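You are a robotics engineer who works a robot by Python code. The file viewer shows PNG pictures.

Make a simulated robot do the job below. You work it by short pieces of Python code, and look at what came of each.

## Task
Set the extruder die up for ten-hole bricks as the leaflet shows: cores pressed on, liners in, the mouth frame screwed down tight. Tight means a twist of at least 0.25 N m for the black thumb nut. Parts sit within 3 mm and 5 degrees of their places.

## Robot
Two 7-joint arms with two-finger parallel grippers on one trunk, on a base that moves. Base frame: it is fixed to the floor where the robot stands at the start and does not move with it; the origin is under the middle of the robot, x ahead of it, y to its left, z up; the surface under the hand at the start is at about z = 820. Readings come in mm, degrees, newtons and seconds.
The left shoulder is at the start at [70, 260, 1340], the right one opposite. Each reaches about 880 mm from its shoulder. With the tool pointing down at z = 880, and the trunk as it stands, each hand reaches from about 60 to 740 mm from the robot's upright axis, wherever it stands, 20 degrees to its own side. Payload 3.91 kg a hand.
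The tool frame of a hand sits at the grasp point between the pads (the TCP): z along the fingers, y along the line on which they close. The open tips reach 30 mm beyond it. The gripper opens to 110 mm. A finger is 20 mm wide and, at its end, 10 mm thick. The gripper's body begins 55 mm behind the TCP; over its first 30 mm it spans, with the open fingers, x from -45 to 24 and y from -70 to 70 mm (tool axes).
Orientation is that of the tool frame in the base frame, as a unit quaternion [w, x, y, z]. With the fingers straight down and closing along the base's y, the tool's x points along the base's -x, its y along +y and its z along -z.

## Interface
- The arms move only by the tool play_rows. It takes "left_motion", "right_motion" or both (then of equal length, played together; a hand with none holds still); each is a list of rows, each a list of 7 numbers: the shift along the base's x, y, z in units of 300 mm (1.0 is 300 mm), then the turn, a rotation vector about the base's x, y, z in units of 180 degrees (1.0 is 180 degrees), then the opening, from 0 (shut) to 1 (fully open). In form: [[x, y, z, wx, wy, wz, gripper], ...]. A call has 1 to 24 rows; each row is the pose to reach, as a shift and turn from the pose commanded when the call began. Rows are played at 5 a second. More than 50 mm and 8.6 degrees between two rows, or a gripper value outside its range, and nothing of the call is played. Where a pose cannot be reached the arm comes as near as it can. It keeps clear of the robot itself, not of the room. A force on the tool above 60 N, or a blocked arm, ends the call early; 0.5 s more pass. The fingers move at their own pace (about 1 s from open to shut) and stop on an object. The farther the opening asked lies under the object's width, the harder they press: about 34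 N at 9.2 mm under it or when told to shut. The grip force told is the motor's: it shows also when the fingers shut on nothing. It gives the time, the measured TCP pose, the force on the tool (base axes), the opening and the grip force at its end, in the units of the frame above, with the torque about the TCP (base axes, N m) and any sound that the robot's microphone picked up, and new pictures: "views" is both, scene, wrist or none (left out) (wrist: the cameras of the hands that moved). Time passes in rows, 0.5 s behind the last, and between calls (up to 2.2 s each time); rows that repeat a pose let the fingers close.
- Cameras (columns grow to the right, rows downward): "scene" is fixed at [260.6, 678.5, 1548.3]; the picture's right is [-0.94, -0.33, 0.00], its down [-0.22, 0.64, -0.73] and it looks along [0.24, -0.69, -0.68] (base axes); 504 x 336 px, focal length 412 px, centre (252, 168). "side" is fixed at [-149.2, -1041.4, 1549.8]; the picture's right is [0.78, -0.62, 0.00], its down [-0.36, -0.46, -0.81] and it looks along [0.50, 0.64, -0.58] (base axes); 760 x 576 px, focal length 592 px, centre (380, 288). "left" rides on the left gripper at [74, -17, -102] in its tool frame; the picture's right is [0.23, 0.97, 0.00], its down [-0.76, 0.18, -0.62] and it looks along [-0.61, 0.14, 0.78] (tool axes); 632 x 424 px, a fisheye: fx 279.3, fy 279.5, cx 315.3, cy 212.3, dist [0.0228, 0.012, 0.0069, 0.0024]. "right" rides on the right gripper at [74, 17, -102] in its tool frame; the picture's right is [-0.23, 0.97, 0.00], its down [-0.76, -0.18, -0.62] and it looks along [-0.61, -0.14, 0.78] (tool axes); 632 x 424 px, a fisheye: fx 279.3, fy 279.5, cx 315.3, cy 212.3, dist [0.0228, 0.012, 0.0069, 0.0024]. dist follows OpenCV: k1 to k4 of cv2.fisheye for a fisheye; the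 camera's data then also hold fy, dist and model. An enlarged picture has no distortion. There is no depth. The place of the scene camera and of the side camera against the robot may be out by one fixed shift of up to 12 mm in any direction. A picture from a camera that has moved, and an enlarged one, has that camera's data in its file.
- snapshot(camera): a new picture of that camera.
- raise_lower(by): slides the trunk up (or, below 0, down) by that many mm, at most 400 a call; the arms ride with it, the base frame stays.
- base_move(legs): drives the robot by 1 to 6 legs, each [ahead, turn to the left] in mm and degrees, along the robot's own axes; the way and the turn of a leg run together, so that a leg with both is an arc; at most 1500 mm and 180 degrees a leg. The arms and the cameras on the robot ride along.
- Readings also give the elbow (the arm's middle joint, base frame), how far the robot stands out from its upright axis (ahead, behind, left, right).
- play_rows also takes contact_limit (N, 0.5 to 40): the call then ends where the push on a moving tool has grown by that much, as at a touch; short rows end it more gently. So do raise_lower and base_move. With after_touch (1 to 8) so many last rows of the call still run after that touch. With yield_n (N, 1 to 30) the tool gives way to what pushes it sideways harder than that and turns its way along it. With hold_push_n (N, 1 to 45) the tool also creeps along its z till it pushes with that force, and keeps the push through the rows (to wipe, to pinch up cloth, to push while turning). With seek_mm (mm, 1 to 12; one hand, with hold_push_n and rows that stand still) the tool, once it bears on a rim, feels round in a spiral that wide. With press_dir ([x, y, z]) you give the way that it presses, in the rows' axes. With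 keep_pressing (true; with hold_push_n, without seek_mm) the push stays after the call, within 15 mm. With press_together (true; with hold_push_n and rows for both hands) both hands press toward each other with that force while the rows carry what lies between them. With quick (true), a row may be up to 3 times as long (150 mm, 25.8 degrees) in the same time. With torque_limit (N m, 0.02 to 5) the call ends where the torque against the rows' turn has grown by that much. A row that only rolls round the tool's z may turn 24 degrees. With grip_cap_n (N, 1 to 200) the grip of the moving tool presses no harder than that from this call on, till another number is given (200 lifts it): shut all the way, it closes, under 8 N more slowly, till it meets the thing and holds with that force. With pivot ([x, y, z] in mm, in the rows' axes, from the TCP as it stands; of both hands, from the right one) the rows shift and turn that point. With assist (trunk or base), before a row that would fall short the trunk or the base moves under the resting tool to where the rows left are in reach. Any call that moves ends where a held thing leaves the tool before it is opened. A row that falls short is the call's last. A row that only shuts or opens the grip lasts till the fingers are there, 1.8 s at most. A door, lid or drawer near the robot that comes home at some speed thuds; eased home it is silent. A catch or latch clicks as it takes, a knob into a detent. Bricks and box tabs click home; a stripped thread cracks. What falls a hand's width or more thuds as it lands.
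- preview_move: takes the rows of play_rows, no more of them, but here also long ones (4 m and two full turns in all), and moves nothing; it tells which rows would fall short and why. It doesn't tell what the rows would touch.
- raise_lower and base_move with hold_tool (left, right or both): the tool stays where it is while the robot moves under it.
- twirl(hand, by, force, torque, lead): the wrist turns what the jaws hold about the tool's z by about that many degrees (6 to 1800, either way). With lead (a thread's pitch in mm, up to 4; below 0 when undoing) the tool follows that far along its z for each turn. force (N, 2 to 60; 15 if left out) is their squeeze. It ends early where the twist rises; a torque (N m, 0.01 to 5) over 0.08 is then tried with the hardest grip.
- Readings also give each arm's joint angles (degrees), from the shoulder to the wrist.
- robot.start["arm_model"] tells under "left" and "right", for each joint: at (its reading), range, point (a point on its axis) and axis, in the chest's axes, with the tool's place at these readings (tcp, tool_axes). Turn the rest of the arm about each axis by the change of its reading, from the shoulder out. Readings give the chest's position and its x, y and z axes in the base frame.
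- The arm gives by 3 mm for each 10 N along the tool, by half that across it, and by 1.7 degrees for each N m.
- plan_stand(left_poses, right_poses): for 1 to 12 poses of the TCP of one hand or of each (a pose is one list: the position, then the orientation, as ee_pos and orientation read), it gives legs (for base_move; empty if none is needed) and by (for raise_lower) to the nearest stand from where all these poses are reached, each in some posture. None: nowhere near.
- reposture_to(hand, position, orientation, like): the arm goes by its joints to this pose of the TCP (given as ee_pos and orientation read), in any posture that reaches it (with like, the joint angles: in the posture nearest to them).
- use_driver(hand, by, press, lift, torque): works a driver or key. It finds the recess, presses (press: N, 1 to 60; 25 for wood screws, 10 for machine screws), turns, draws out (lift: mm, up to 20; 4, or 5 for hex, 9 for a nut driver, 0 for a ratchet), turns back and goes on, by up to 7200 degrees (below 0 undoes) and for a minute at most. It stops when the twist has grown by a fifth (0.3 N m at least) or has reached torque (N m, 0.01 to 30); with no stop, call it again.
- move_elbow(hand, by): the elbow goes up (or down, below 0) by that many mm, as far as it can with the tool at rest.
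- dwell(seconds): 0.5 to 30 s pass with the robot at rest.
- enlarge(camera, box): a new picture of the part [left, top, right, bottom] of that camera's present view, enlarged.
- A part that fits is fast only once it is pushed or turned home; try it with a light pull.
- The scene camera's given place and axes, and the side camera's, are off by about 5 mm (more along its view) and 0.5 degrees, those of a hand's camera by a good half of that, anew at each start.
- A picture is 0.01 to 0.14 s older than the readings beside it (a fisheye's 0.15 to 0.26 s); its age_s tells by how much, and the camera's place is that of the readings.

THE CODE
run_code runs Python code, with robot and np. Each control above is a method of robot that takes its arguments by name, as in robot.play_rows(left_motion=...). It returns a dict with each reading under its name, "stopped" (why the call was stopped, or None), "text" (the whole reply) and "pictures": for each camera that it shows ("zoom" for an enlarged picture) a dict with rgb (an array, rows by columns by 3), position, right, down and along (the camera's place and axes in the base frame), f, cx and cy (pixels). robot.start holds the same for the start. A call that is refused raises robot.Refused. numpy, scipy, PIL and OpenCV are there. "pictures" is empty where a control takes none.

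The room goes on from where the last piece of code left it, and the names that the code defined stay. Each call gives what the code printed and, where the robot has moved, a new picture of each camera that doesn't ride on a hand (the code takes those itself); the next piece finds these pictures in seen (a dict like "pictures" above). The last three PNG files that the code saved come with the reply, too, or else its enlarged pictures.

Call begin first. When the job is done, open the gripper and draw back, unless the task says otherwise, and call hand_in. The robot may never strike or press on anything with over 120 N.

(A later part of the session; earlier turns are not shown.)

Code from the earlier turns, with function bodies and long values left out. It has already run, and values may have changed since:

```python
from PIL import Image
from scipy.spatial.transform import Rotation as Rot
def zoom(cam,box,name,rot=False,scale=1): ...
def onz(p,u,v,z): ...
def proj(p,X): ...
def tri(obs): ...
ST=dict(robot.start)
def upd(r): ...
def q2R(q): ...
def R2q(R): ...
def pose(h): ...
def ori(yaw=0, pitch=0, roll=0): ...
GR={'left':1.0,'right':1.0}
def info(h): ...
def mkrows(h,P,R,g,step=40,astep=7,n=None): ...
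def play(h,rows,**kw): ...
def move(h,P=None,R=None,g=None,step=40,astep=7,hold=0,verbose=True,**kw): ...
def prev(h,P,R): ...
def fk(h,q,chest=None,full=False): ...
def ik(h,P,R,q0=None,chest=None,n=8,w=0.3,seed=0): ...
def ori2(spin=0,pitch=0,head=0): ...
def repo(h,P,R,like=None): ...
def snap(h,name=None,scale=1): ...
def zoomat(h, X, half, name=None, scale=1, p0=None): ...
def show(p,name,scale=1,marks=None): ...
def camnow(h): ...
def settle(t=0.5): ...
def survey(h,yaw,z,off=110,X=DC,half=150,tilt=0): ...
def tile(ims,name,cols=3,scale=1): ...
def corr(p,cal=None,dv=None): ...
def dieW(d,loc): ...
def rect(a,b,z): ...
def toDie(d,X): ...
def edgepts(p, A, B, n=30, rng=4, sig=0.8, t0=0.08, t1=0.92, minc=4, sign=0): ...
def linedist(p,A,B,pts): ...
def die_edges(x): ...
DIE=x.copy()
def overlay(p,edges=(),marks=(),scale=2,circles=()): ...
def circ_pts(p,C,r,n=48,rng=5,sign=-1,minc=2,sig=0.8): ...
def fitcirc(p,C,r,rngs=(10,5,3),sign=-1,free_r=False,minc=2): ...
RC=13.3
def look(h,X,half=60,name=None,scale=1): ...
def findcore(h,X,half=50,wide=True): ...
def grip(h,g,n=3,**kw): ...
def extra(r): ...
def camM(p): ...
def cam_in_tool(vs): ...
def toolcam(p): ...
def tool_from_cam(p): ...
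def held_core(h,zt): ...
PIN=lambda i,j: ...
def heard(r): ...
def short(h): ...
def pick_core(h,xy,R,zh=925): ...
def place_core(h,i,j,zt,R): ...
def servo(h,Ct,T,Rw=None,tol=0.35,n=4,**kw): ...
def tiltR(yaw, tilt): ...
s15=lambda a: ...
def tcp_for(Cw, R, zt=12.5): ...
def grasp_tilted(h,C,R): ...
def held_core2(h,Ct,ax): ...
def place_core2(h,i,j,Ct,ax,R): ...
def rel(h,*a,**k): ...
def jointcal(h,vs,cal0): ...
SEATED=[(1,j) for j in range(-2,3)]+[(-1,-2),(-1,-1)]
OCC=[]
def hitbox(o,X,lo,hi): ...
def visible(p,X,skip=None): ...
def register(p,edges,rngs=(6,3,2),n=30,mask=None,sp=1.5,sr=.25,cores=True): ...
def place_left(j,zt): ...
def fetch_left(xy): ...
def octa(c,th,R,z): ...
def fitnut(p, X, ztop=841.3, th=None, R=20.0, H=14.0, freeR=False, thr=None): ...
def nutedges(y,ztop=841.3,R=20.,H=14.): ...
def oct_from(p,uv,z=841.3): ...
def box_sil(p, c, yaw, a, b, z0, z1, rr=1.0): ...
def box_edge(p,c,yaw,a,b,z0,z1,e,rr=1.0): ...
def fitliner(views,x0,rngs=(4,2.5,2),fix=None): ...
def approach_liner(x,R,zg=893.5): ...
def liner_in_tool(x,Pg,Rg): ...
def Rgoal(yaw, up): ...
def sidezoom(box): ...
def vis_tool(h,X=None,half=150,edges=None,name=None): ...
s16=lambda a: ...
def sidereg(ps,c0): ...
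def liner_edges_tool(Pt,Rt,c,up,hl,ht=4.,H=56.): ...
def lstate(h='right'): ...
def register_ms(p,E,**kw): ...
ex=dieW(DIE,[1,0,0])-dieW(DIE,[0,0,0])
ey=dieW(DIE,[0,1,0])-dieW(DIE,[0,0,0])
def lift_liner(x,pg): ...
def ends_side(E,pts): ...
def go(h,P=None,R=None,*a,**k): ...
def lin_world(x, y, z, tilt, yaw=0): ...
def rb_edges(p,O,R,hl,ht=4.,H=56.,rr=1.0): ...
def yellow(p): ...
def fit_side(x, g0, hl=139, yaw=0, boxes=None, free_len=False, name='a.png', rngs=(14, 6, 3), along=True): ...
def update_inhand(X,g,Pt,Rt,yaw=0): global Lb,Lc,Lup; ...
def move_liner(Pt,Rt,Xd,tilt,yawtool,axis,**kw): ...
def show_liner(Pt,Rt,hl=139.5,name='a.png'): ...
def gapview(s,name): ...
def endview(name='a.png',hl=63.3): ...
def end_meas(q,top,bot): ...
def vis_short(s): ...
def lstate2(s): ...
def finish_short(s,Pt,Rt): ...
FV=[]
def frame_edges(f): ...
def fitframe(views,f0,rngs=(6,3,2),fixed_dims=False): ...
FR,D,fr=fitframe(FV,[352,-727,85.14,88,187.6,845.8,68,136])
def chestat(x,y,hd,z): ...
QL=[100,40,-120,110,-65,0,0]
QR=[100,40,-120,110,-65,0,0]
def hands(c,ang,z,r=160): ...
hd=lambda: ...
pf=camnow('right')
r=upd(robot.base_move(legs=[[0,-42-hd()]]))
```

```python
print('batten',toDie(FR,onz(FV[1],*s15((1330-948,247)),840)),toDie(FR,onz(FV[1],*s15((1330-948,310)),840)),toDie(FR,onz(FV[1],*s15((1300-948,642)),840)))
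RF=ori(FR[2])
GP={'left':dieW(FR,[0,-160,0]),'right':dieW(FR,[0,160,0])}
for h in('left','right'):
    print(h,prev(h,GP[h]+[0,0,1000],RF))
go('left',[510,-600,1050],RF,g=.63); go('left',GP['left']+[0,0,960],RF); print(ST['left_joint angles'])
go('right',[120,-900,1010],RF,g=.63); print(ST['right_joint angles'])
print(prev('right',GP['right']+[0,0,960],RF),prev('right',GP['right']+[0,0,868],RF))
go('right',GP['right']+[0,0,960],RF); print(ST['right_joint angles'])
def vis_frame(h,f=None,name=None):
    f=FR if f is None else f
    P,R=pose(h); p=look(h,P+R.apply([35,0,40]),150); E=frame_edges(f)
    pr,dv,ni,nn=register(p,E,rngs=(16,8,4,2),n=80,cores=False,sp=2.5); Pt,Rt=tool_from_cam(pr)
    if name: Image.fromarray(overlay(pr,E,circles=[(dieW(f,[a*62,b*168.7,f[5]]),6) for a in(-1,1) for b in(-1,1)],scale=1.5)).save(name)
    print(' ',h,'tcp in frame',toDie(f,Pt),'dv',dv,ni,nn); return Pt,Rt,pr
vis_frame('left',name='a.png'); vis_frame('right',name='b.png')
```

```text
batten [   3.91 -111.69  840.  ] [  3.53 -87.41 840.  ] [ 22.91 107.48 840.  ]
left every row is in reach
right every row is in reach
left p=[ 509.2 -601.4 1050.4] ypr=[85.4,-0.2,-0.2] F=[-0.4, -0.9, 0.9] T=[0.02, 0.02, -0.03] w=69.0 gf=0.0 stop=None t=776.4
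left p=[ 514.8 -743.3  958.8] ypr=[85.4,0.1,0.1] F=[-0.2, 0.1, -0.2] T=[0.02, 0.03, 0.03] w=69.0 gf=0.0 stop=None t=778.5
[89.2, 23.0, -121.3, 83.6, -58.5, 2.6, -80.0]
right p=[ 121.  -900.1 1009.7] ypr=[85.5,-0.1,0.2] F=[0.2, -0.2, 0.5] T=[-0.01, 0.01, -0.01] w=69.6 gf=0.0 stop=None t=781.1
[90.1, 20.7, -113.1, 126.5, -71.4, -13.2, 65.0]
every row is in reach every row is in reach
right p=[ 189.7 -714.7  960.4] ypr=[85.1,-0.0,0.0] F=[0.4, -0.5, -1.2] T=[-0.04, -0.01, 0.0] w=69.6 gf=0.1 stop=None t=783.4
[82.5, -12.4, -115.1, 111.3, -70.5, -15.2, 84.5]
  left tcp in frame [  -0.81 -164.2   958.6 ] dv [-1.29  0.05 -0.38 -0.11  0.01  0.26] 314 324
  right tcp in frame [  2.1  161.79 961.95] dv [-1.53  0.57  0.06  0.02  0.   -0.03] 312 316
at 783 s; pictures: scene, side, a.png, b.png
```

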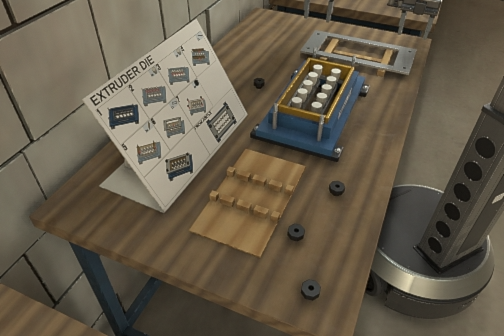

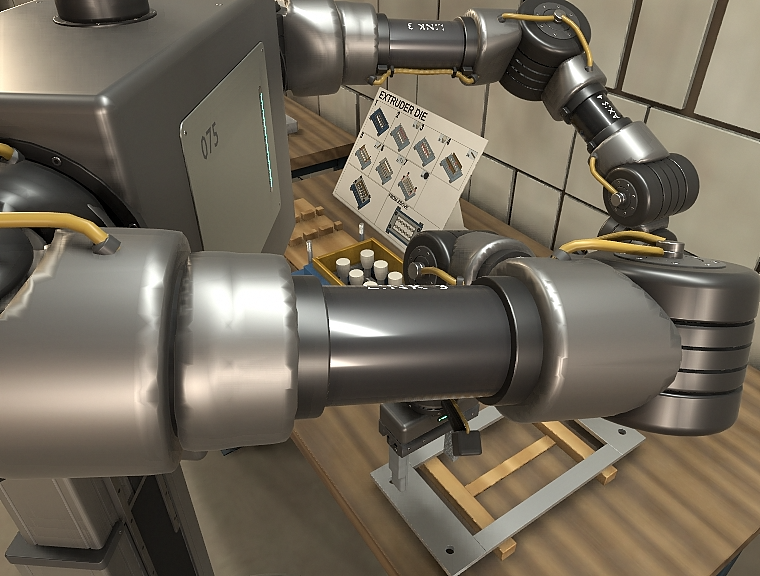

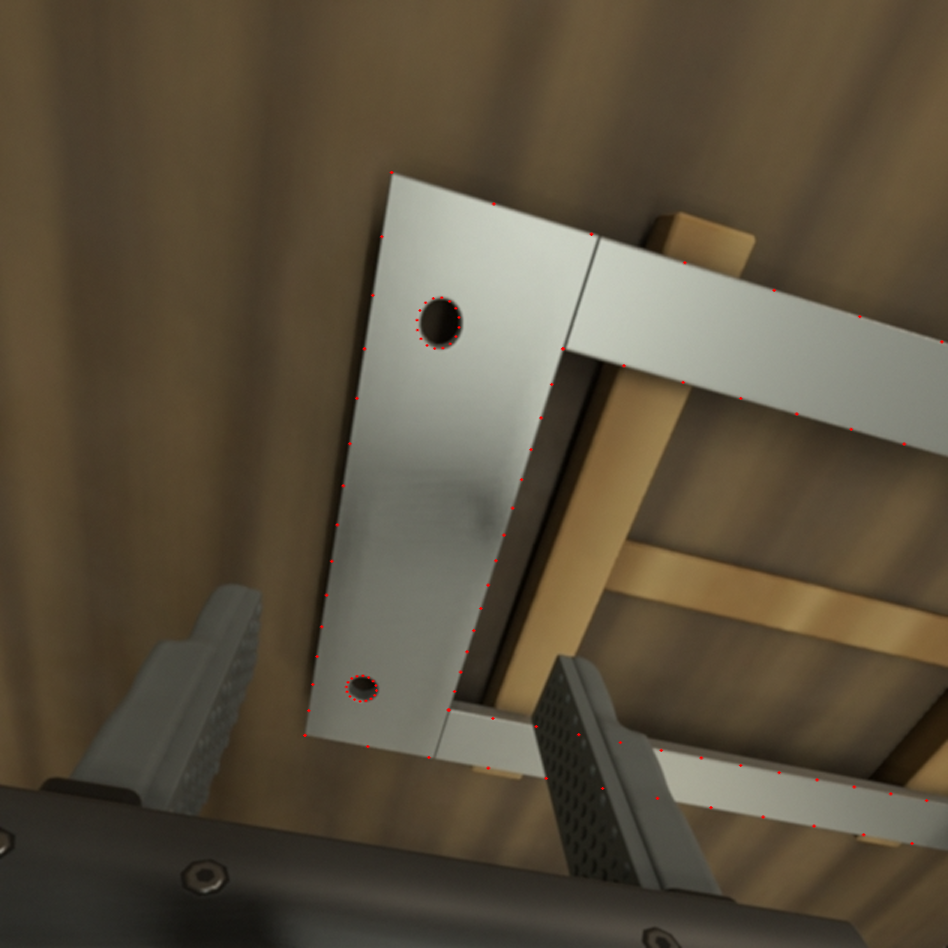

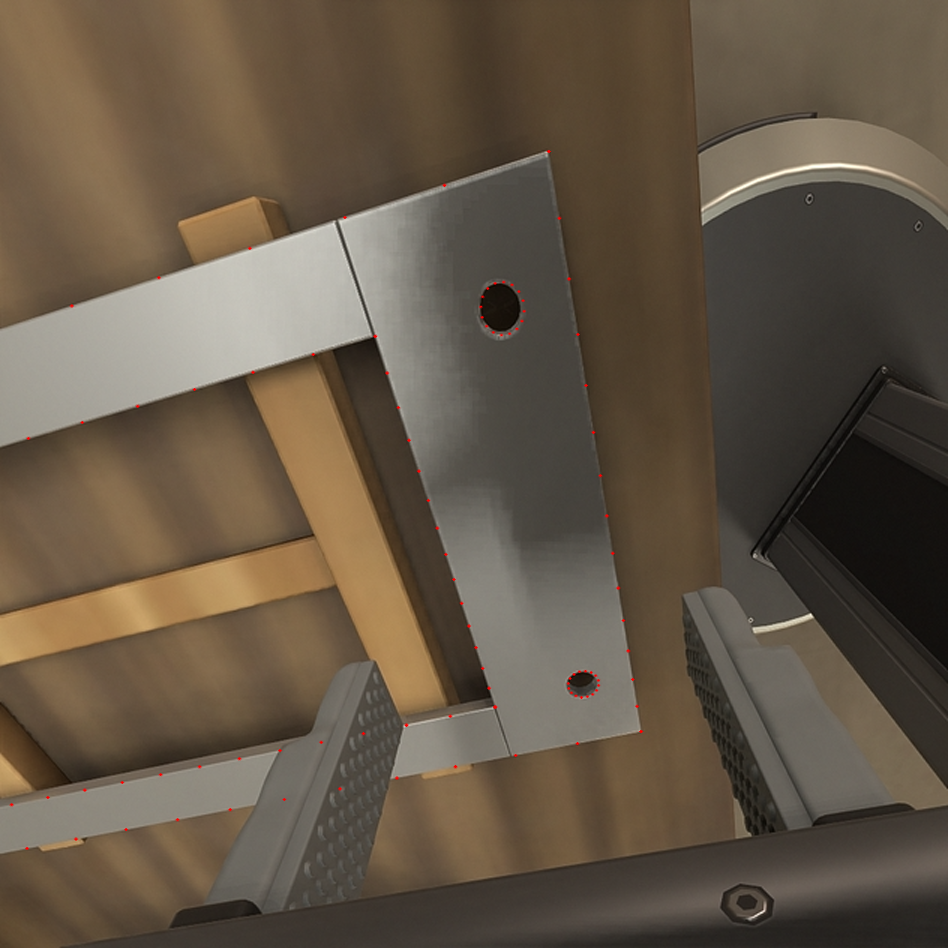

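```python
def servo_frame(h,loc,tol=.8,n=4,cl=None):
    for k in range(n+1):
        Pt,Rt,pr=vis_frame(h); d=dieW(FR,loc)-Pt; rv=np.degrees((RF*Rt.inv()).as_rotvec())
        if (np.abs(d).max()<tol and np.linalg.norm(rv)<.45) or k==n: break
        kw=dict(contact_limit=cl) if (cl and d[2]<-5) else {}
        r=rel(h,d*(1 if np.linalg.norm(d)>3 else .8),rv if np.linalg.norm(rv)>.3 else (0,0,0),step=4 if kw else 12,**kw); assert not r['stopped'],r['stopped']
    print('  rv',rv); return Pt,Rt,pr
for h,s in(('left',-1),('right',1)):
    servo_frame(h,[0,s*160,885],tol=1.2,n=2)
    servo_frame(h,[0,s*160,868.3],cl=5)
for h,nm in(('left','a.png'),('right','b.png')): vis_frame(h,name=nm)
```

```text
left tcp in frame [  -0.81 -164.2   958.6 ] dv [-1.29  0.05 -0.38 -0.11  0.01  0.25] 316 325
  left tcp in frame [   2.4  -157.    884.96] dv [-1.14 -1.2  -0.65  0.24 -0.08  0.28] 190 204
  left tcp in frame [  -0.16 -160.94  884.95] dv [-0.98 -0.67 -0.96  0.25 -0.1   0.2 ] 189 197
  rv [ 0.06 -0.1   0.09]
  left tcp in frame [  -0.16 -160.94  884.95] dv [-0.98 -0.67 -0.96  0.25 -0.1   0.2 ] 189 197
  left tcp in frame [   0.4  -160.4   870.74] dv [-1.11 -0.74  0.55  0.28 -0.09  0.19] 168 168
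  left tcp in frame [  -0.55 -160.93  868.51] dv [ 0.14 -0.52  0.76  0.24 -0.03  0.15] 165 165
  left tcp in frame [  -0.03 -159.79  868.21] dv [-0.71 -0.36 -0.81  0.25 -0.08  0.19] 163 163
  rv [ 0.15 -0.1   0.07]
  right tcp in frame [  1.74 161.66 961.86] dv [-1.45  0.09 -0.24  0.03 -0.02 -0.04] 312 317
  right tcp in frame [ -0.25 158.78 883.51] dv [-0.94 -0.24 -0.21 -0.   -0.05 -0.  ] 185 186
  right tcp in frame [  0.53 158.95 884.41] dv [-1.41  0.17 -0.83 -0.01 -0.02 -0.08] 189 190
  rv [ 0.07 -0.02  0.23]
  right tcp in frame [  0.53 158.95 884.41] dv [-1.41  0.16 -0.83 -0.01 -0.02 -0.08] 189 190
  right tcp in frame [ -1.24 159.46 868.49] dv [-1.29 -0.19 -0.07 -0.05  0.01 -0.  ] 166 166
  right tcp in frame [ -0.51 159.39 868.28] dv [-0.51  0.2  -0.22 -0.02  0.02 -0.02] 164 165
  rv [ 0.05 -0.02  0.23]
  left tcp in frame [  -0.06 -159.81  868.24] dv [-0.7  -0.39 -0.86  0.24 -0.09  0.18] 163 163
  right tcp in frame [ -0.51 159.39 868.28] dv [-0.51  0.2  -0.22 -0.03  0.02 -0.02] 163 165
at 797 s; pictures: scene, side, a.png, b.png
```

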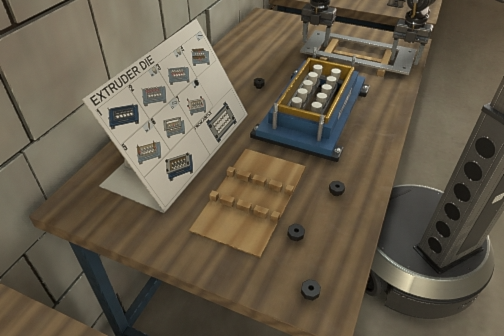

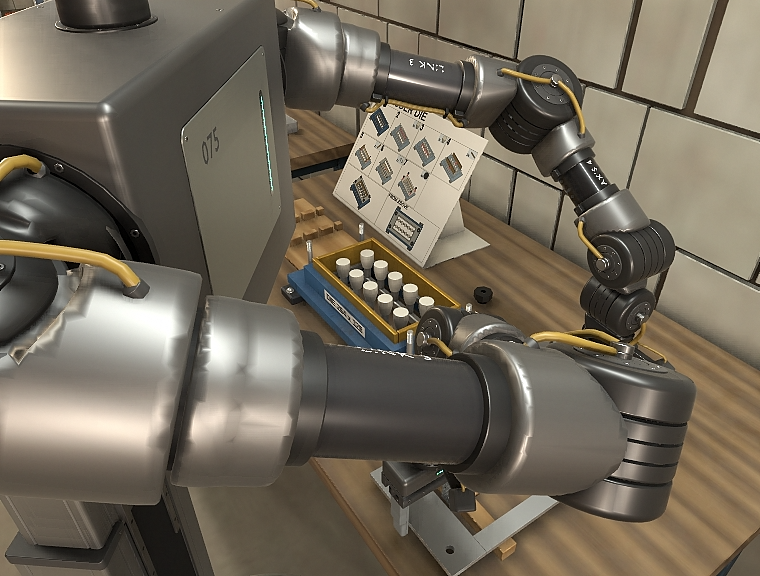

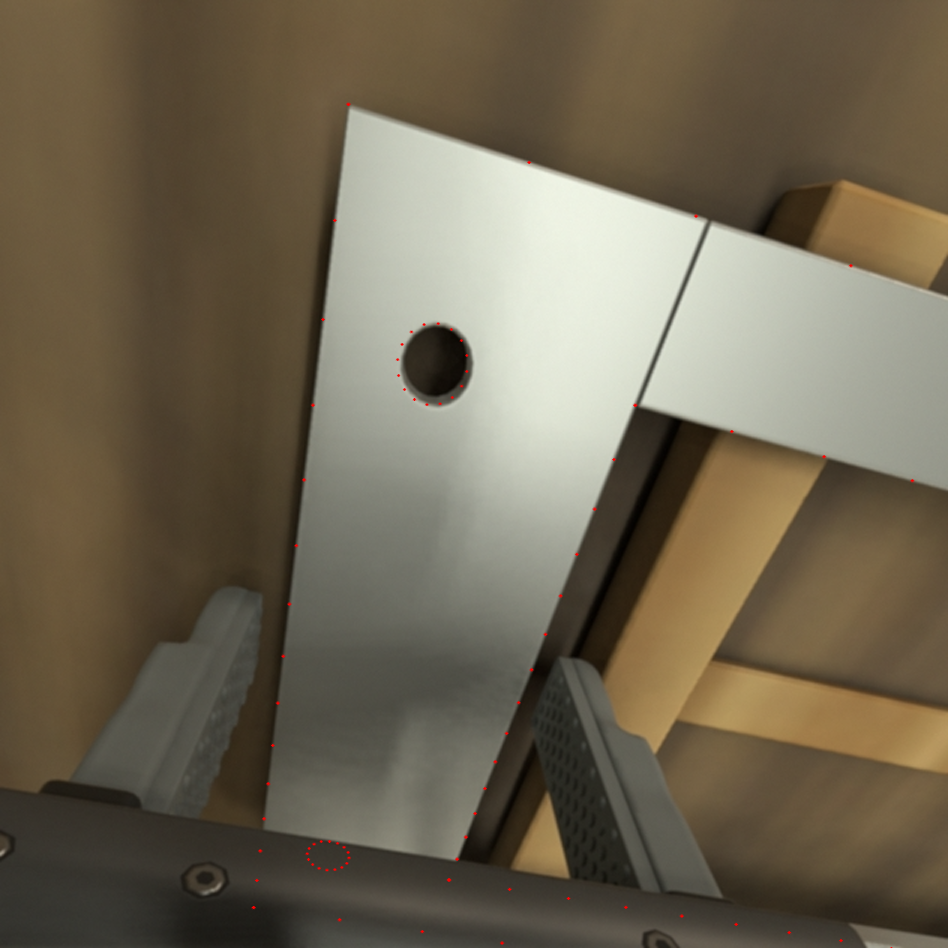

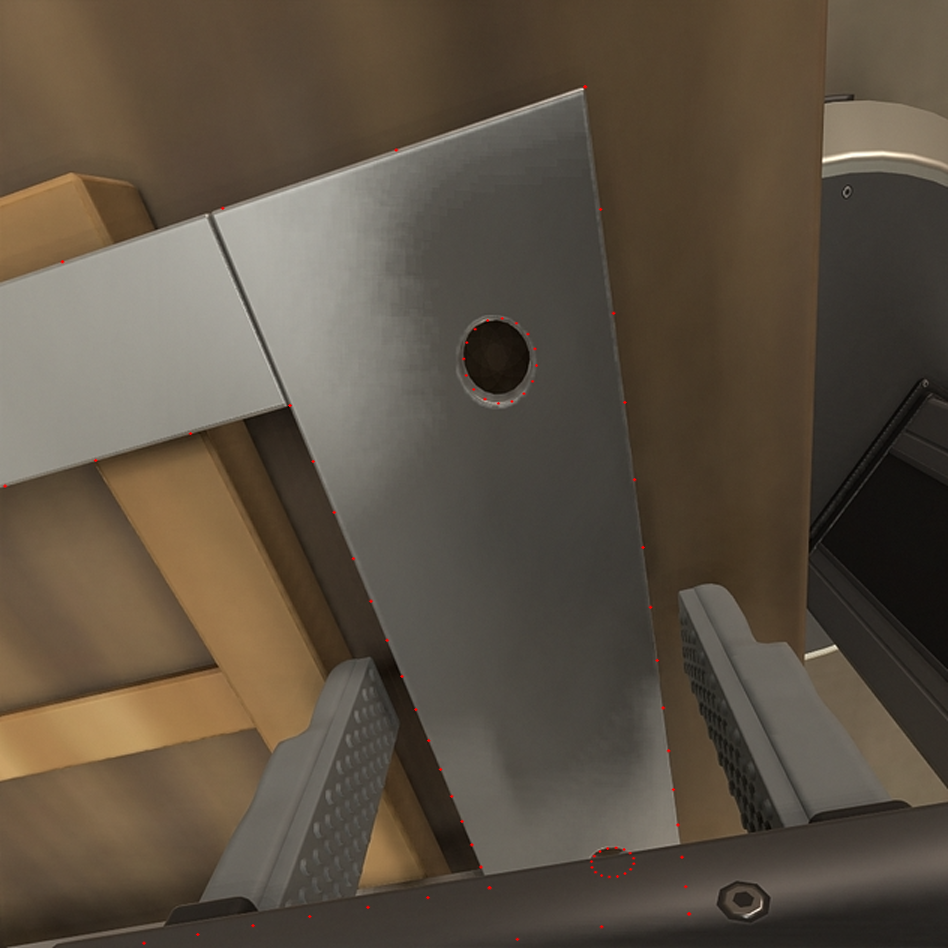

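```python
def info2():
    return ' | '.join(f"{h[0]} p={pose(h)[0]} F={ST[h+'_contact_force']} T={ST[h+'_wrist_torque']} w={ST[h+'_width']}" for h in('left','right'))
def both(t=(0,0,0),yaw=0,c=None,n=None,step=8,astep=2.5,hold=1,extraL=(0,0,0),extraR=(0,0,0),preview=False,ease=False,**kw):
    t=np.array(t,float); P={h:pose(h)[0] for h in('left','right')}
    if c is None: c=(P['left']+P['right'])/2
    if n is None: n=int(min(23,max(1,np.ceil(np.linalg.norm(t)/step),np.ceil(abs(yaw)/astep))))
    rows={}
    for h,e in(('left',extraL),('right',extraR)):
        rr=[]
        for k in range(1,n+1):
            s=k/n
            if ease: s=.5*s+.5*(1-np.cos(np.pi*s))/2
            R=Rot.from_euler('z',yaw*s,degrees=True); d=R.apply(P[h]-c)+c+t*s-P[h]+np.array(e)*s
            rr.append([float(v) for v in list(d/300)+[0,0,yaw*s/180,GR[h]]])
        rows[h+'_motion']=rr+[rr[-1]]*hold
    if preview: return robot.preview_move(**rows)['text']
    r=upd(robot.play_rows(**rows,**kw)); ex_=[l for l in r['text'].split('\n') if 'reach' in l or l.startswith('heard') or 'stopped' in l or 'left the' in l]
    st=r['stopped']; settle(); print(info2(),*ex_); return r
GR['left']=GR['right']=0.0
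r=both(n=1,hold=3)
FH={h:vis_frame(h)[:2] for h in('left','right')}
r=both([0,0,17],step=2)
for h,nm in(('left','a.png'),('right','b.png')): show(look(h,pose(h)[0]+pose(h)[1].apply([35,0,40]),150),nm)
zoom('scene',[290,5,430,95],'c.png',scale=2)
```

```text
l p=[ 510.8 -740.5  867.5] F=[-0.8, 0.2, 0.9] T=[-0.1, -0.34, 0.0] w=55.6 | r p=[ 192.5 -718.2  867.8] F=[1.2, 0.3, -0.4] T=[0.15, 0.4, 0.05] w=55.7
  left tcp in frame [  -0.01 -160.1   868.3 ] dv [-0.71 -0.33 -0.91  0.18 -0.07  0.12] 118 118
  right tcp in frame [ -0.82 159.97 868.18] dv [-1.36 -0.08 -0.19  0.03 -0.03 -0.01] 119 120
l p=[ 510.8 -742.1  884.3] F=[1.5, 0.1, -4.2] T=[0.06, -0.19, -0.14] w=55.6 | r p=[ 192.4 -717.   883.7] F=[-2.0, -0.7, -3.4] T=[-0.02, 0.15, -0.1] w=55.7
at 802 s; pictures: scene, side, a.png, b.png, c.png
```

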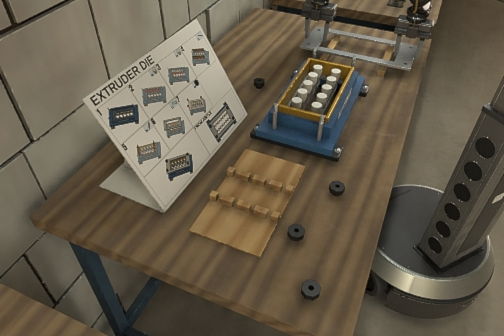

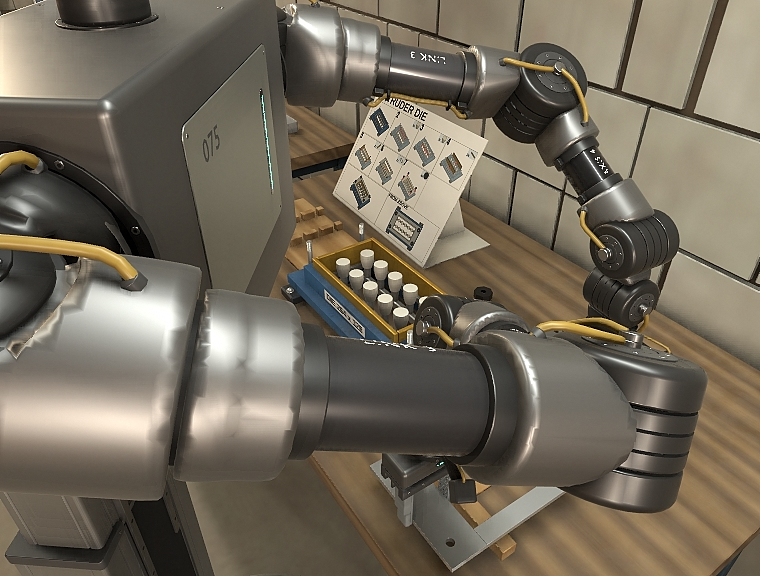

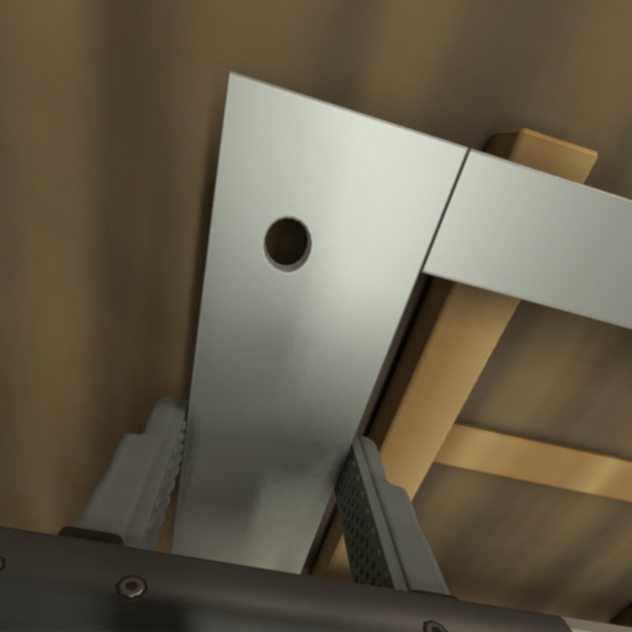

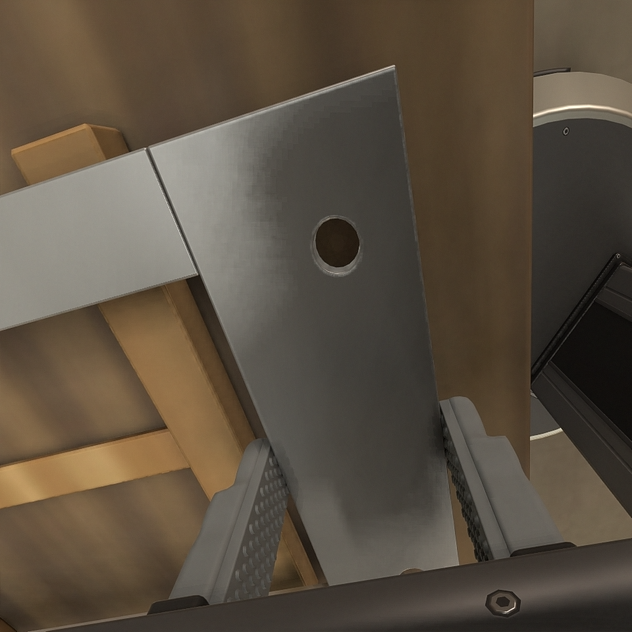

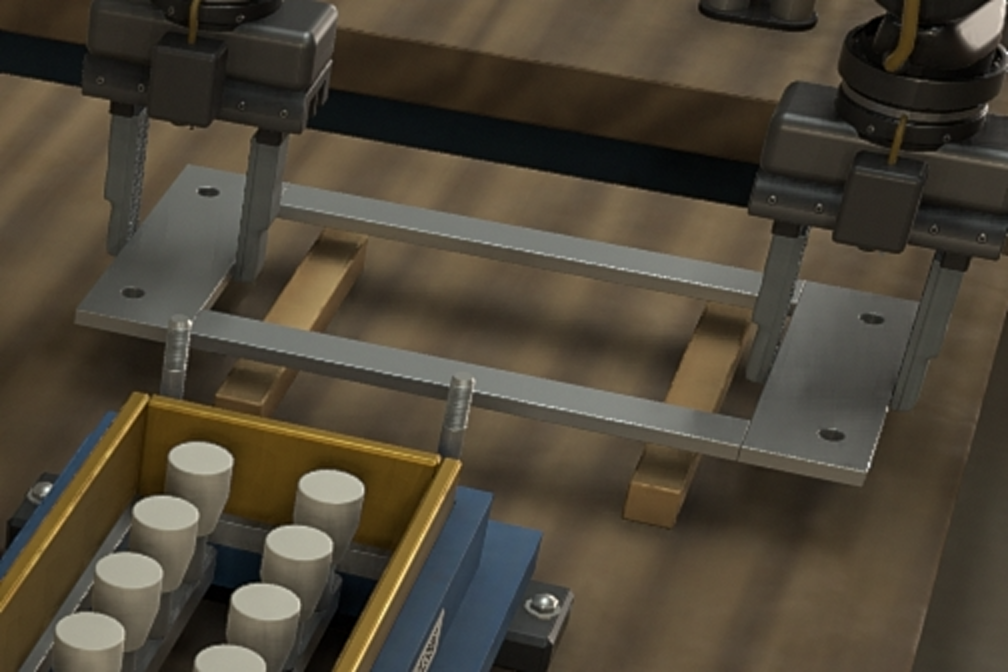

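```python
def inhand(h,name=None):
    P,R=pose(h); p=zoomat(h,P+R.apply([35,0,40]),150); q=toolcam(p); Pt,Rt=FH[h]
    q['position']=Pt+Rt.apply(q['position'])
    for k in('right','down','along'): q[k]=Rt.apply(q[k])
    sv=(list(SEATED),list(OCC)); SEATED.clear(); OCC.clear()
    pr,dv,ni,nn=register(q,frame_edges(FR),rngs=(12,6,2),n=80,cores=False,sp=1,sr=1)
    SEATED.extend(sv[0]); OCC.extend(sv[1])
    P2,R2=tool_from_cam(pr); print('  in',h,toDie(FR,P2),np.degrees((R2*RF.inv()).as_rotvec()),ni,nn)
    if name: Image.fromarray(overlay(pr,frame_edges(FR),scale=1.5)).save(name)
    return P2,R2
for h in('left','right'): inhand(h)
r=upd(robot.raise_lower(by=35)); settle(); print(info2())
print(both([0,0,65],preview=True)); r=both([0,0,65],step=5)
for h in('left','right'): inhand(h)
t=both([0,0,0],yaw=18,preview=True); print(t); assert 'every' in t
r=both(yaw=18,astep=1.2,ease=True)
for h in('left','right'): inhand(h)
print(ST['left_joint angles'],ST['right_joint angles']); show(camnow('right'),'a.png')
```

```text
in left [  -0.   -160.1   868.36] [-0.14  0.   -0.04] 120 120
  in right [ -0.81 160.04 868.39] [-0.06 -0.05 -0.12] 106 119
l p=[ 510.7 -741.8  917.4] F=[2.0, 0.6, -2.8] T=[0.02, -0.04, -0.16] w=55.6 | r p=[ 192.9 -717.5  918.7] F=[-3.3, -0.8, -4.0] T=[-0.03, 0.1, -0.12] w=55.7
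every row is in reach
l p=[ 512.5 -742.9  984.3] F=[-0.4, 0.3, -4.0] T=[0.11, -0.16, -0.16] w=55.6 | r p=[ 192.6 -717.8  983.8] F=[1.3, -0.4, -3.1] T=[-0.07, 0.22, -0.09] w=55.7
  in left [   0.   -160.11  868.8 ] [-0.11 -0.03 -0.04] 101 121
  in right [ -0.69 160.11 869.15] [ 0.05 -0.18 -0.16] 92 116
every row is in reach
l p=[ 508.2 -692.4  982.9] F=[4.2, 0.8, -1.8] T=[0.06, -0.11, -0.08] w=55.6 | r p=[ 195.2 -767.6  983.5] F=[-3.2, -0.6, -4.2] T=[-0.12, 0.28, 0.12] w=55.7
  in left [   0.12 -160.17  868.78] [-0.21  0.17  0.04] 110 119
  in right [ -0.72 159.92 868.53] [ 0.01 -0.14 -0.1 ] 100 122
[87.4, 30.5, -119.2, 93.4, -59.6, -3.9, -61.4] [83.2, -5.2, -116.5, 110.1, -67.7, -15.0, 57.9]
at 811 s; pictures: scene, side, a.png
```

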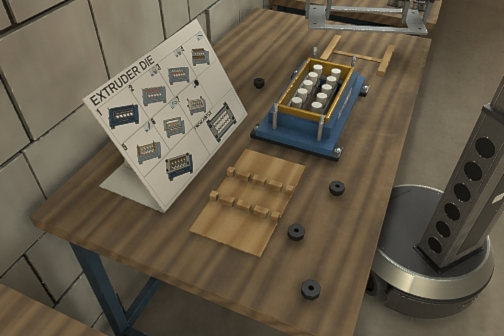

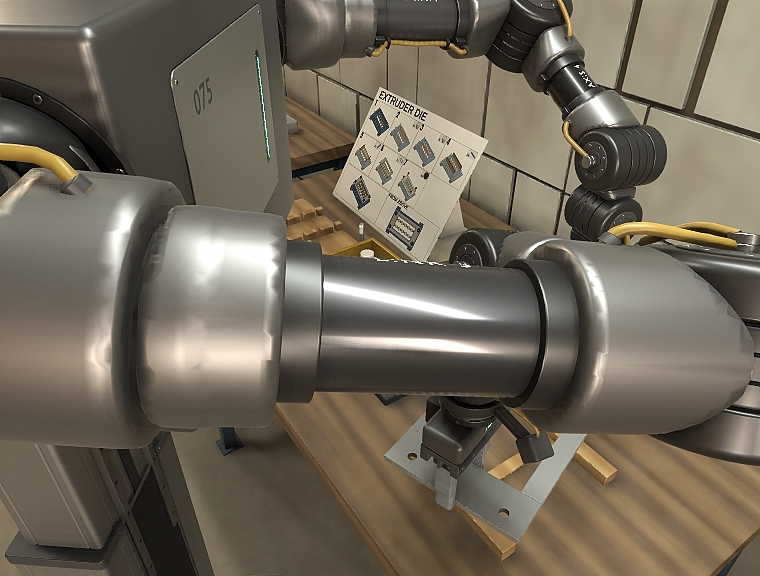

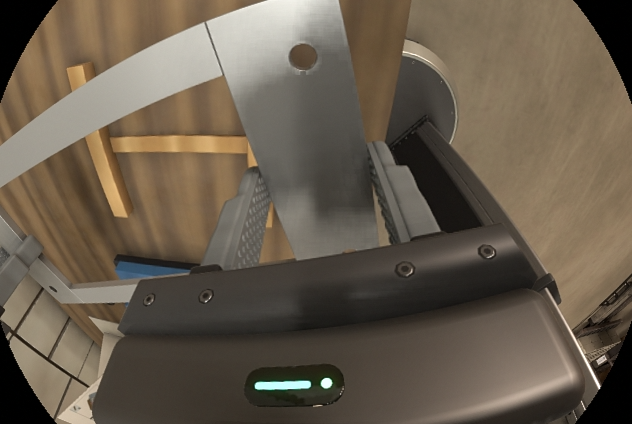

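```python
B=np.array(ST['chest position'][:2]); c=(pose('left')[0]+pose('right')[0])[:2]/2
v1=c-B; v2=DIE[:2]-B; turn=np.degrees(np.arctan2(v2[1],v2[0])-np.arctan2(v1[1],v1[0])); dr=np.linalg.norm(v2)-np.linalg.norm(v1)
ax=(pose('left')[0]-pose('right')[0]); ang=np.degrees(np.arctan2(ax[1],ax[0])); rem=90+DIE[2]-turn-ang; print(turn,dr,rem)
tt=np.r_[v1/np.linalg.norm(v1)*dr,0]
t=both(tt,yaw=rem,preview=True); print(t); assert 'every' in t
r=both(tt,yaw=rem,astep=1.2,ease=True)
for h in('left','right'): inhand(h)
r=upd(robot.base_move(legs=[[0,float(turn)]],contact_limit=25)); print(extra(r)); settle(); print(info2(),hd())
for h in('left','right'): inhand(h)
show(camnow('right'),'a.png'); show(camnow('left'),'b.png')
```

```text
48.350095785284815 57.79887016683983 23.535484901048914
every row is in reach
l p=[ 529.7 -659.   982.5] F=[-0.3, 1.3, -3.1] T=[-0.05, 0.02, -0.13] w=55.6 | r p=[ 276.1 -850.8  984.6] F=[-1.5, 0.1, -3.7] T=[-0.1, 0.25, 0.1] w=55.7
  in left [  -0.24 -160.24  868.74] [-0.11  0.15  0.04] 92 119
  in right [ -0.8  160.06 869.1 ] [ 0.   -0.06  0.08] 106 122
[]
l p=[ 430.9 -179.   985.7] F=[0.4, 0.2, -1.8] T=[-0.14, -0.01, -0.12] w=55.6 | r p=[ 407.3 -498.7  985.7] F=[0.0, -1.2, -5.4] T=[-0.35, 0.06, 0.14] w=55.7 5.773877536278604
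  in left [  -0.23 -160.18  867.33] [-0.5   0.27 -0.02] 101 115
  in right [ -0.8  159.92 868.13] [ 0.03 -0.12  0.02] 112 113
at 823 s; pictures: scene, side, a.png, b.png
```

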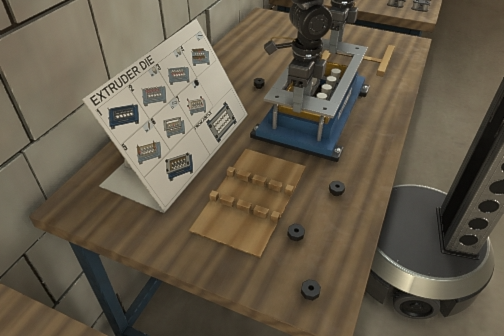

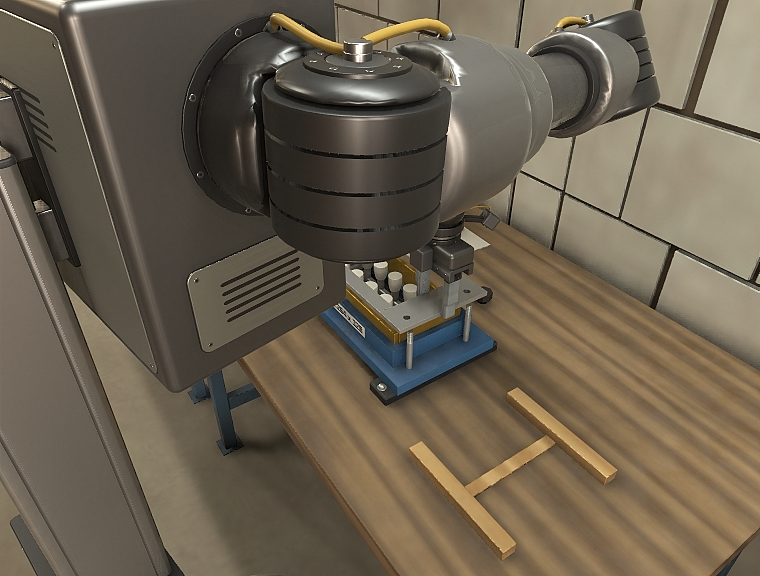

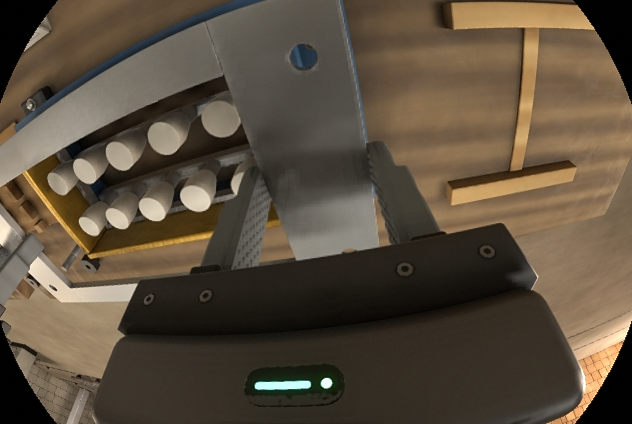

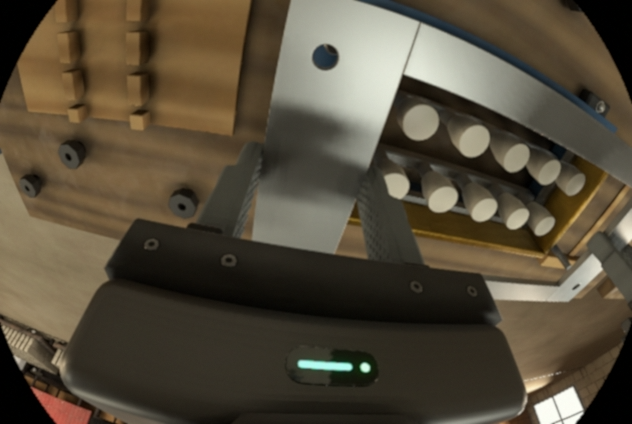

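```python
c=(pose('left')[0]+pose('right')[0])/2; ax=(pose('left')[0]-pose('right')[0]); ang=np.degrees(np.arctan2(ax[1],ax[0]))
r=both([DIE[0]-c[0],DIE[1]-c[1],-11],yaw=90+DIE[2]-ang,step=3)
STUD=lambda a,b,z=935.:dieW(DIE,[a*62,b*168,z])
def frame_pose():
    out={}
    for h,s in(('left',1),('right',-1)):
        P2,R2=inhand(h); zt=pose(h)[0][2]-22.3
        sv=list(OCC); OCC.extend([((-94,-192,zt-9),(-61,192,zt+1)),((61,-192,zt-9),(94,192,zt+1)),((-94,129,zt-9),(94,192,zt+1)),((-94,-192,zt-9),(94,-129,zt+1))])
        p=look(h,dieW(DIE,[10,s*75,915]),110); pr,dv,ni,nn=register_ms(p,die_edges(DIE)[:8],rngs=(12,6,3,2),sp=2); OCC[:]=sv
        Pt,Rt=tool_from_cam(pr)
        # frame-on-battens coords -> world
        M=Rt*R2.inv(); W=lambda loc:Pt+M.apply(dieW(FR,loc)-P2)
        e=toDie(DIE,W([0,-s*168,FR[5]])); hole=toDie(DIE,W([-62,-s*168,FR[5]])); hole2=toDie(DIE,W([62,-s*168,FR[5]]))
        print(' ',h,'end',e,'holes',hole,hole2,ni,nn,'dv',dv); out[h]=(e,pr)
        Image.fromarray(overlay(pr,die_edges(DIE)[:8],circles=[(PIN(i,j)+[0,0,13.5],RC) for i,j in SEATED],scale=1)).save('c.png')
    return out
fp=frame_pose()
def holes(name='a.png'):
    ims=[]
    for h,s in(('left',1),('right',-1)):
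        P,R=pose(h); ims.append(look(h,P+R.apply([62,8*(1 if h=='right' else -1)*1,24]),28)['rgb'])
    tile(ims,name,cols=2)
holes()
```

```text
l p=[ 435.6 -183.4  973.4] F=[-0.1, -2.2, -3.7] T=[-0.06, -0.05, -0.11] w=55.6 | r p=[ 409.8 -502.2  975.2] F=[0.6, 1.9, -4.1] T=[-0.19, 0.06, 0.06] w=55.7
  in left [  -0.21 -160.2   867.38] [-0.54  0.29 -0.03] 100 117
  left end [  0.65 168.91 953.11] holes [ 62.65 168.72 952.48] [-61.34 169.09 953.73] 91 94 dv [-0.67  0.5  -0.07  0.07 -0.09  0.09]
  in right [ -0.76 159.96 868.32] [ 0.01 -0.24  0.04] 119 119
  right end [  -0.62 -167.1   954.25] holes [  61.37 -167.37  954.21] [ -62.62 -166.83  954.29] 94 94 dv [ 0.97  0.06 -0.47  0.04  0.1   0.07]
at 825 s; pictures: scene, side, c.png, a.png
```

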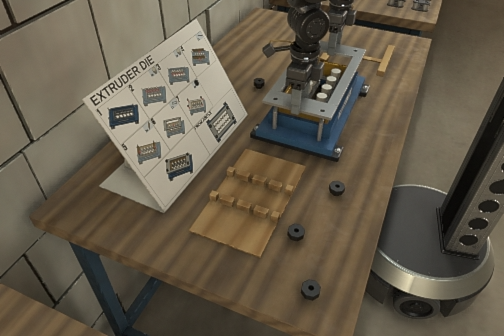

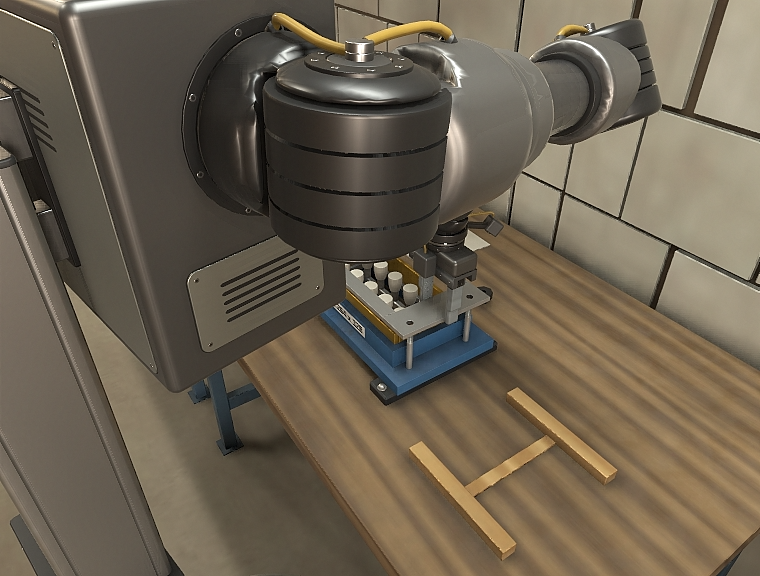

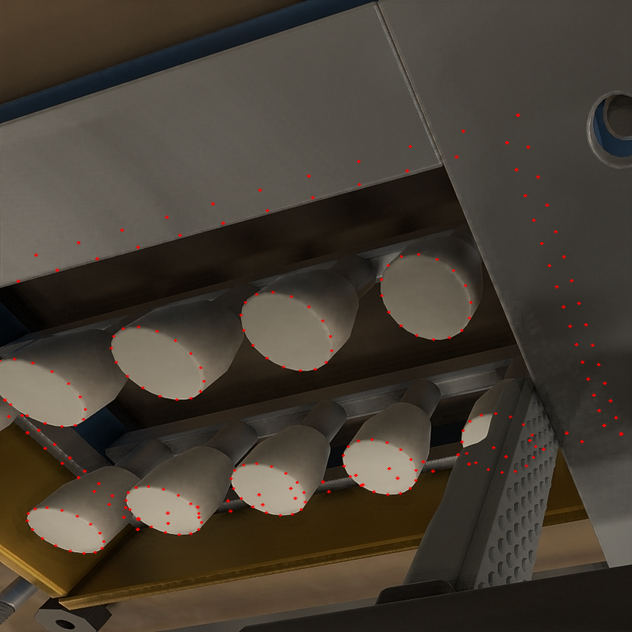

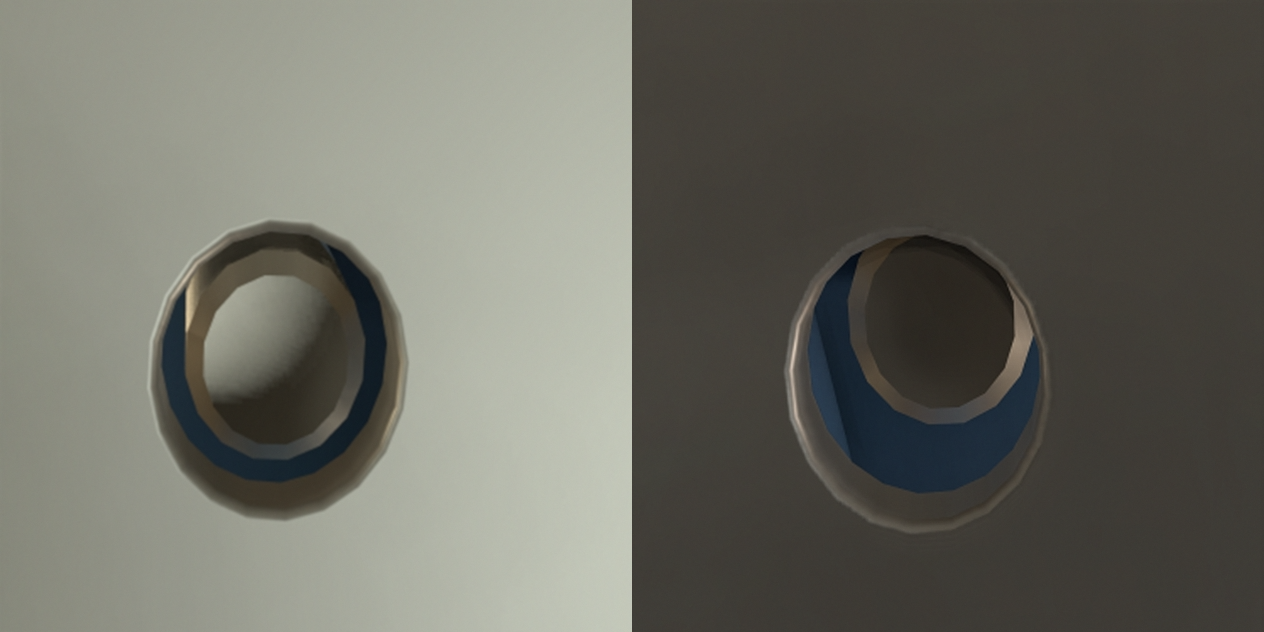

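```python
def trim(fp,dz=0,gain=1.,**kw):
    eL,eR=fp['left'][0],fp['right'][0]; dy=-(eL[1]+eR[1])/2; dzd=(eL[2]-eR[2])/2
    yaw=np.degrees((eL[0]-eR[0])/336)*gain
    t=(ex*(-(eL[0]+eR[0])/2)+ey*dy)*gain+[0,0,dz]
    return both(t,yaw=yaw,extraL=[0,0,-dzd*gain],extraR=[0,0,dzd*gain],step=2,**kw)
r=trim(fp,-7); fp=frame_pose(); holes()
```

```text
l p=[ 435.4 -184.5  968. ] F=[0.9, -2.0, -3.5] T=[0.08, 0.0, -0.03] w=55.6 | r p=[ 410.6 -502.3  969.2] F=[-0.3, 1.9, -3.5] T=[-0.1, -0.02, 0.11] w=55.7
  in left [  -0.23 -160.19  867.37] [-0.47  0.26 -0.02] 99 117
  left end [ -0.33 167.47 946.71] holes [ 61.67 167.47 946.23] [-62.32 167.46 947.18] 96 98 dv [-0.85 -0.51 -1.01  0.14  0.06  0.05]
  in right [ -0.74 159.99 868.42] [-0.03 -0.25  0.06] 121 121
  right end [  -0.48 -168.4   947.03] holes [  61.52 -168.52  946.93] [ -62.48 -168.27  947.13] 95 95 dv [ 0.26  1.52 -0.32  0.03  0.02  0.05]
at 828 s; pictures: scene, side, c.png, a.png
```

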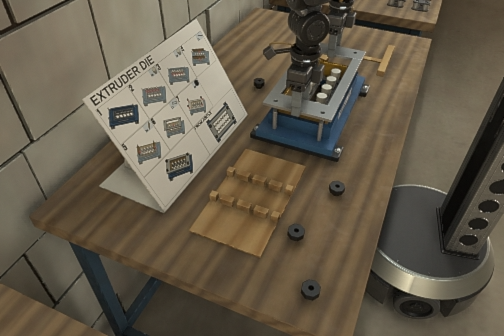

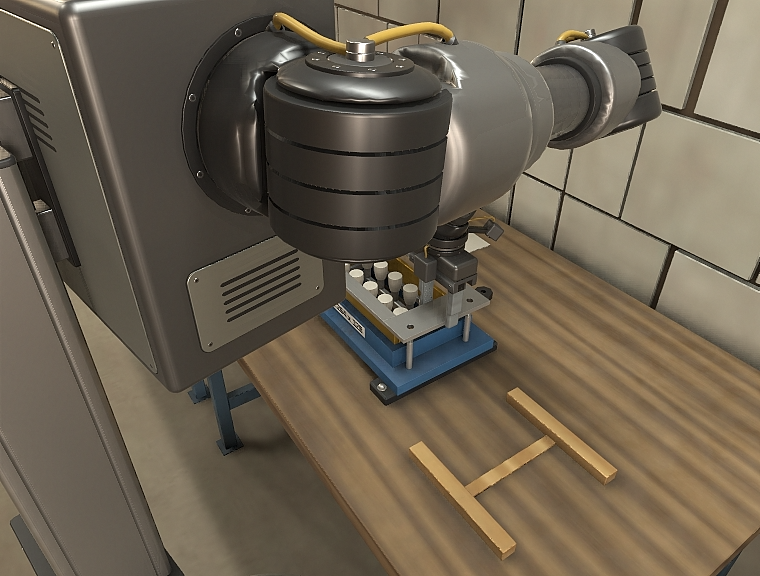

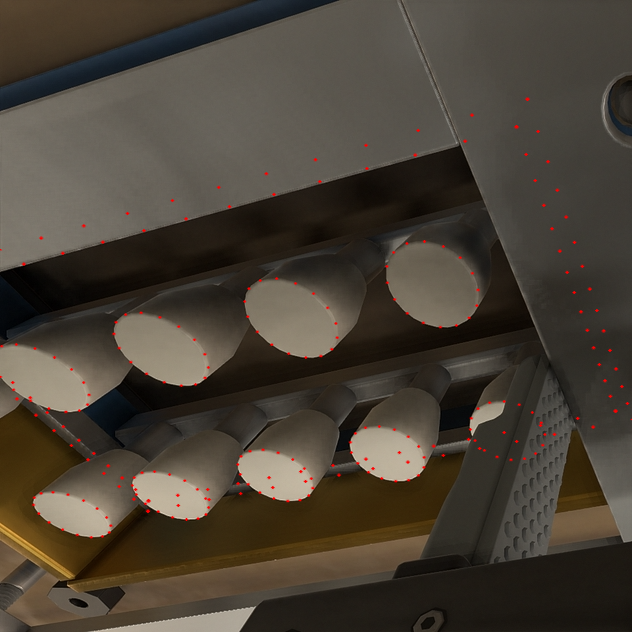

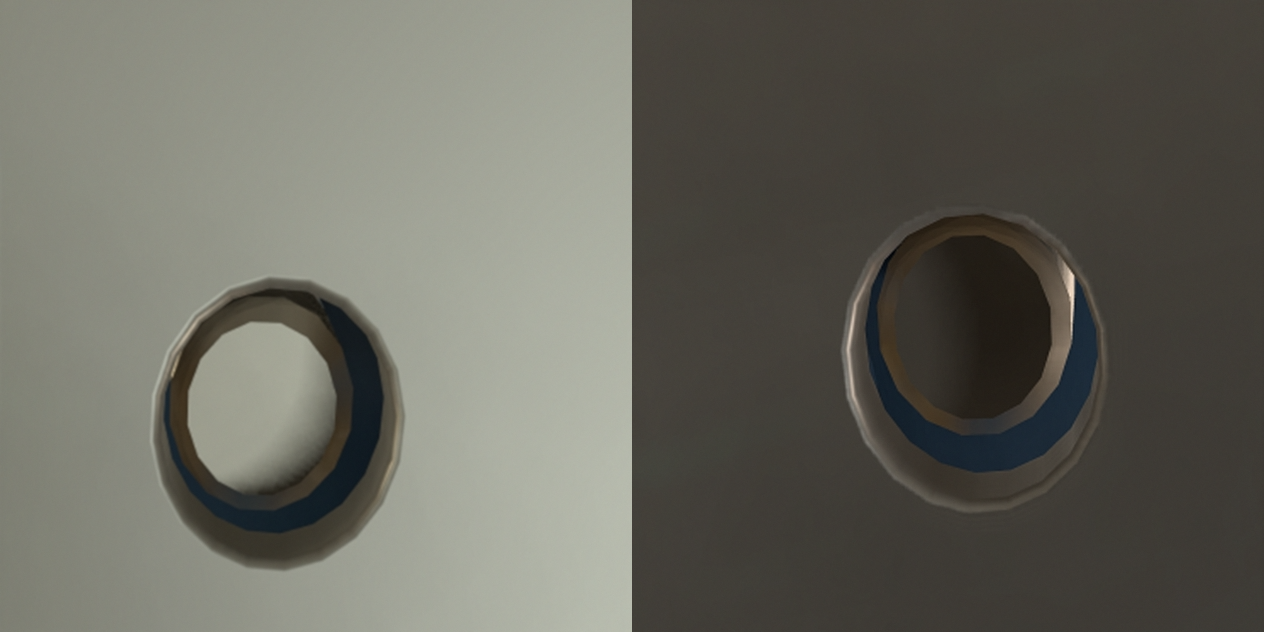

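```python
r=upd(robot.raise_lower(by=-15,contact_limit=5)); print(extra(r)); settle(); print(info2())
fp=frame_pose(); holes(); zoom('scene',[255,30,385,150],'b.png',scale=2)
```

```text
[]
l p=[ 434.6 -184.   953.7] F=[0.3, -0.9, -4.3] T=[0.1, 0.0, 0.01] w=55.6 | r p=[ 410.6 -502.9  954.3] F=[0.5, 2.8, -4.0] T=[-0.1, 0.01, 0.13] w=55.7
  in left [  -0.29 -159.9   867.13] [-0.49 -0.09  0.08] 99 115
  left end [ -0.34 167.65 932.67] holes [ 61.65 167.53 932.22] [-62.34 167.76 933.12] 90 92 dv [-0.04  0.19 -0.06  0.03 -0.01  0.05]
  in right [ -0.76 159.89 868.35] [-0.01 -0.11  0.03] 107 118
  right end [  -0.42 -168.68  932.7 ] holes [  61.58 -168.74  932.61] [ -62.42 -168.63  932.79] 85 89 dv [ 0.93  0.45  0.18  0.02  0.1  -0.02]
at 830 s; pictures: scene, side, c.png, a.png, b.png
```

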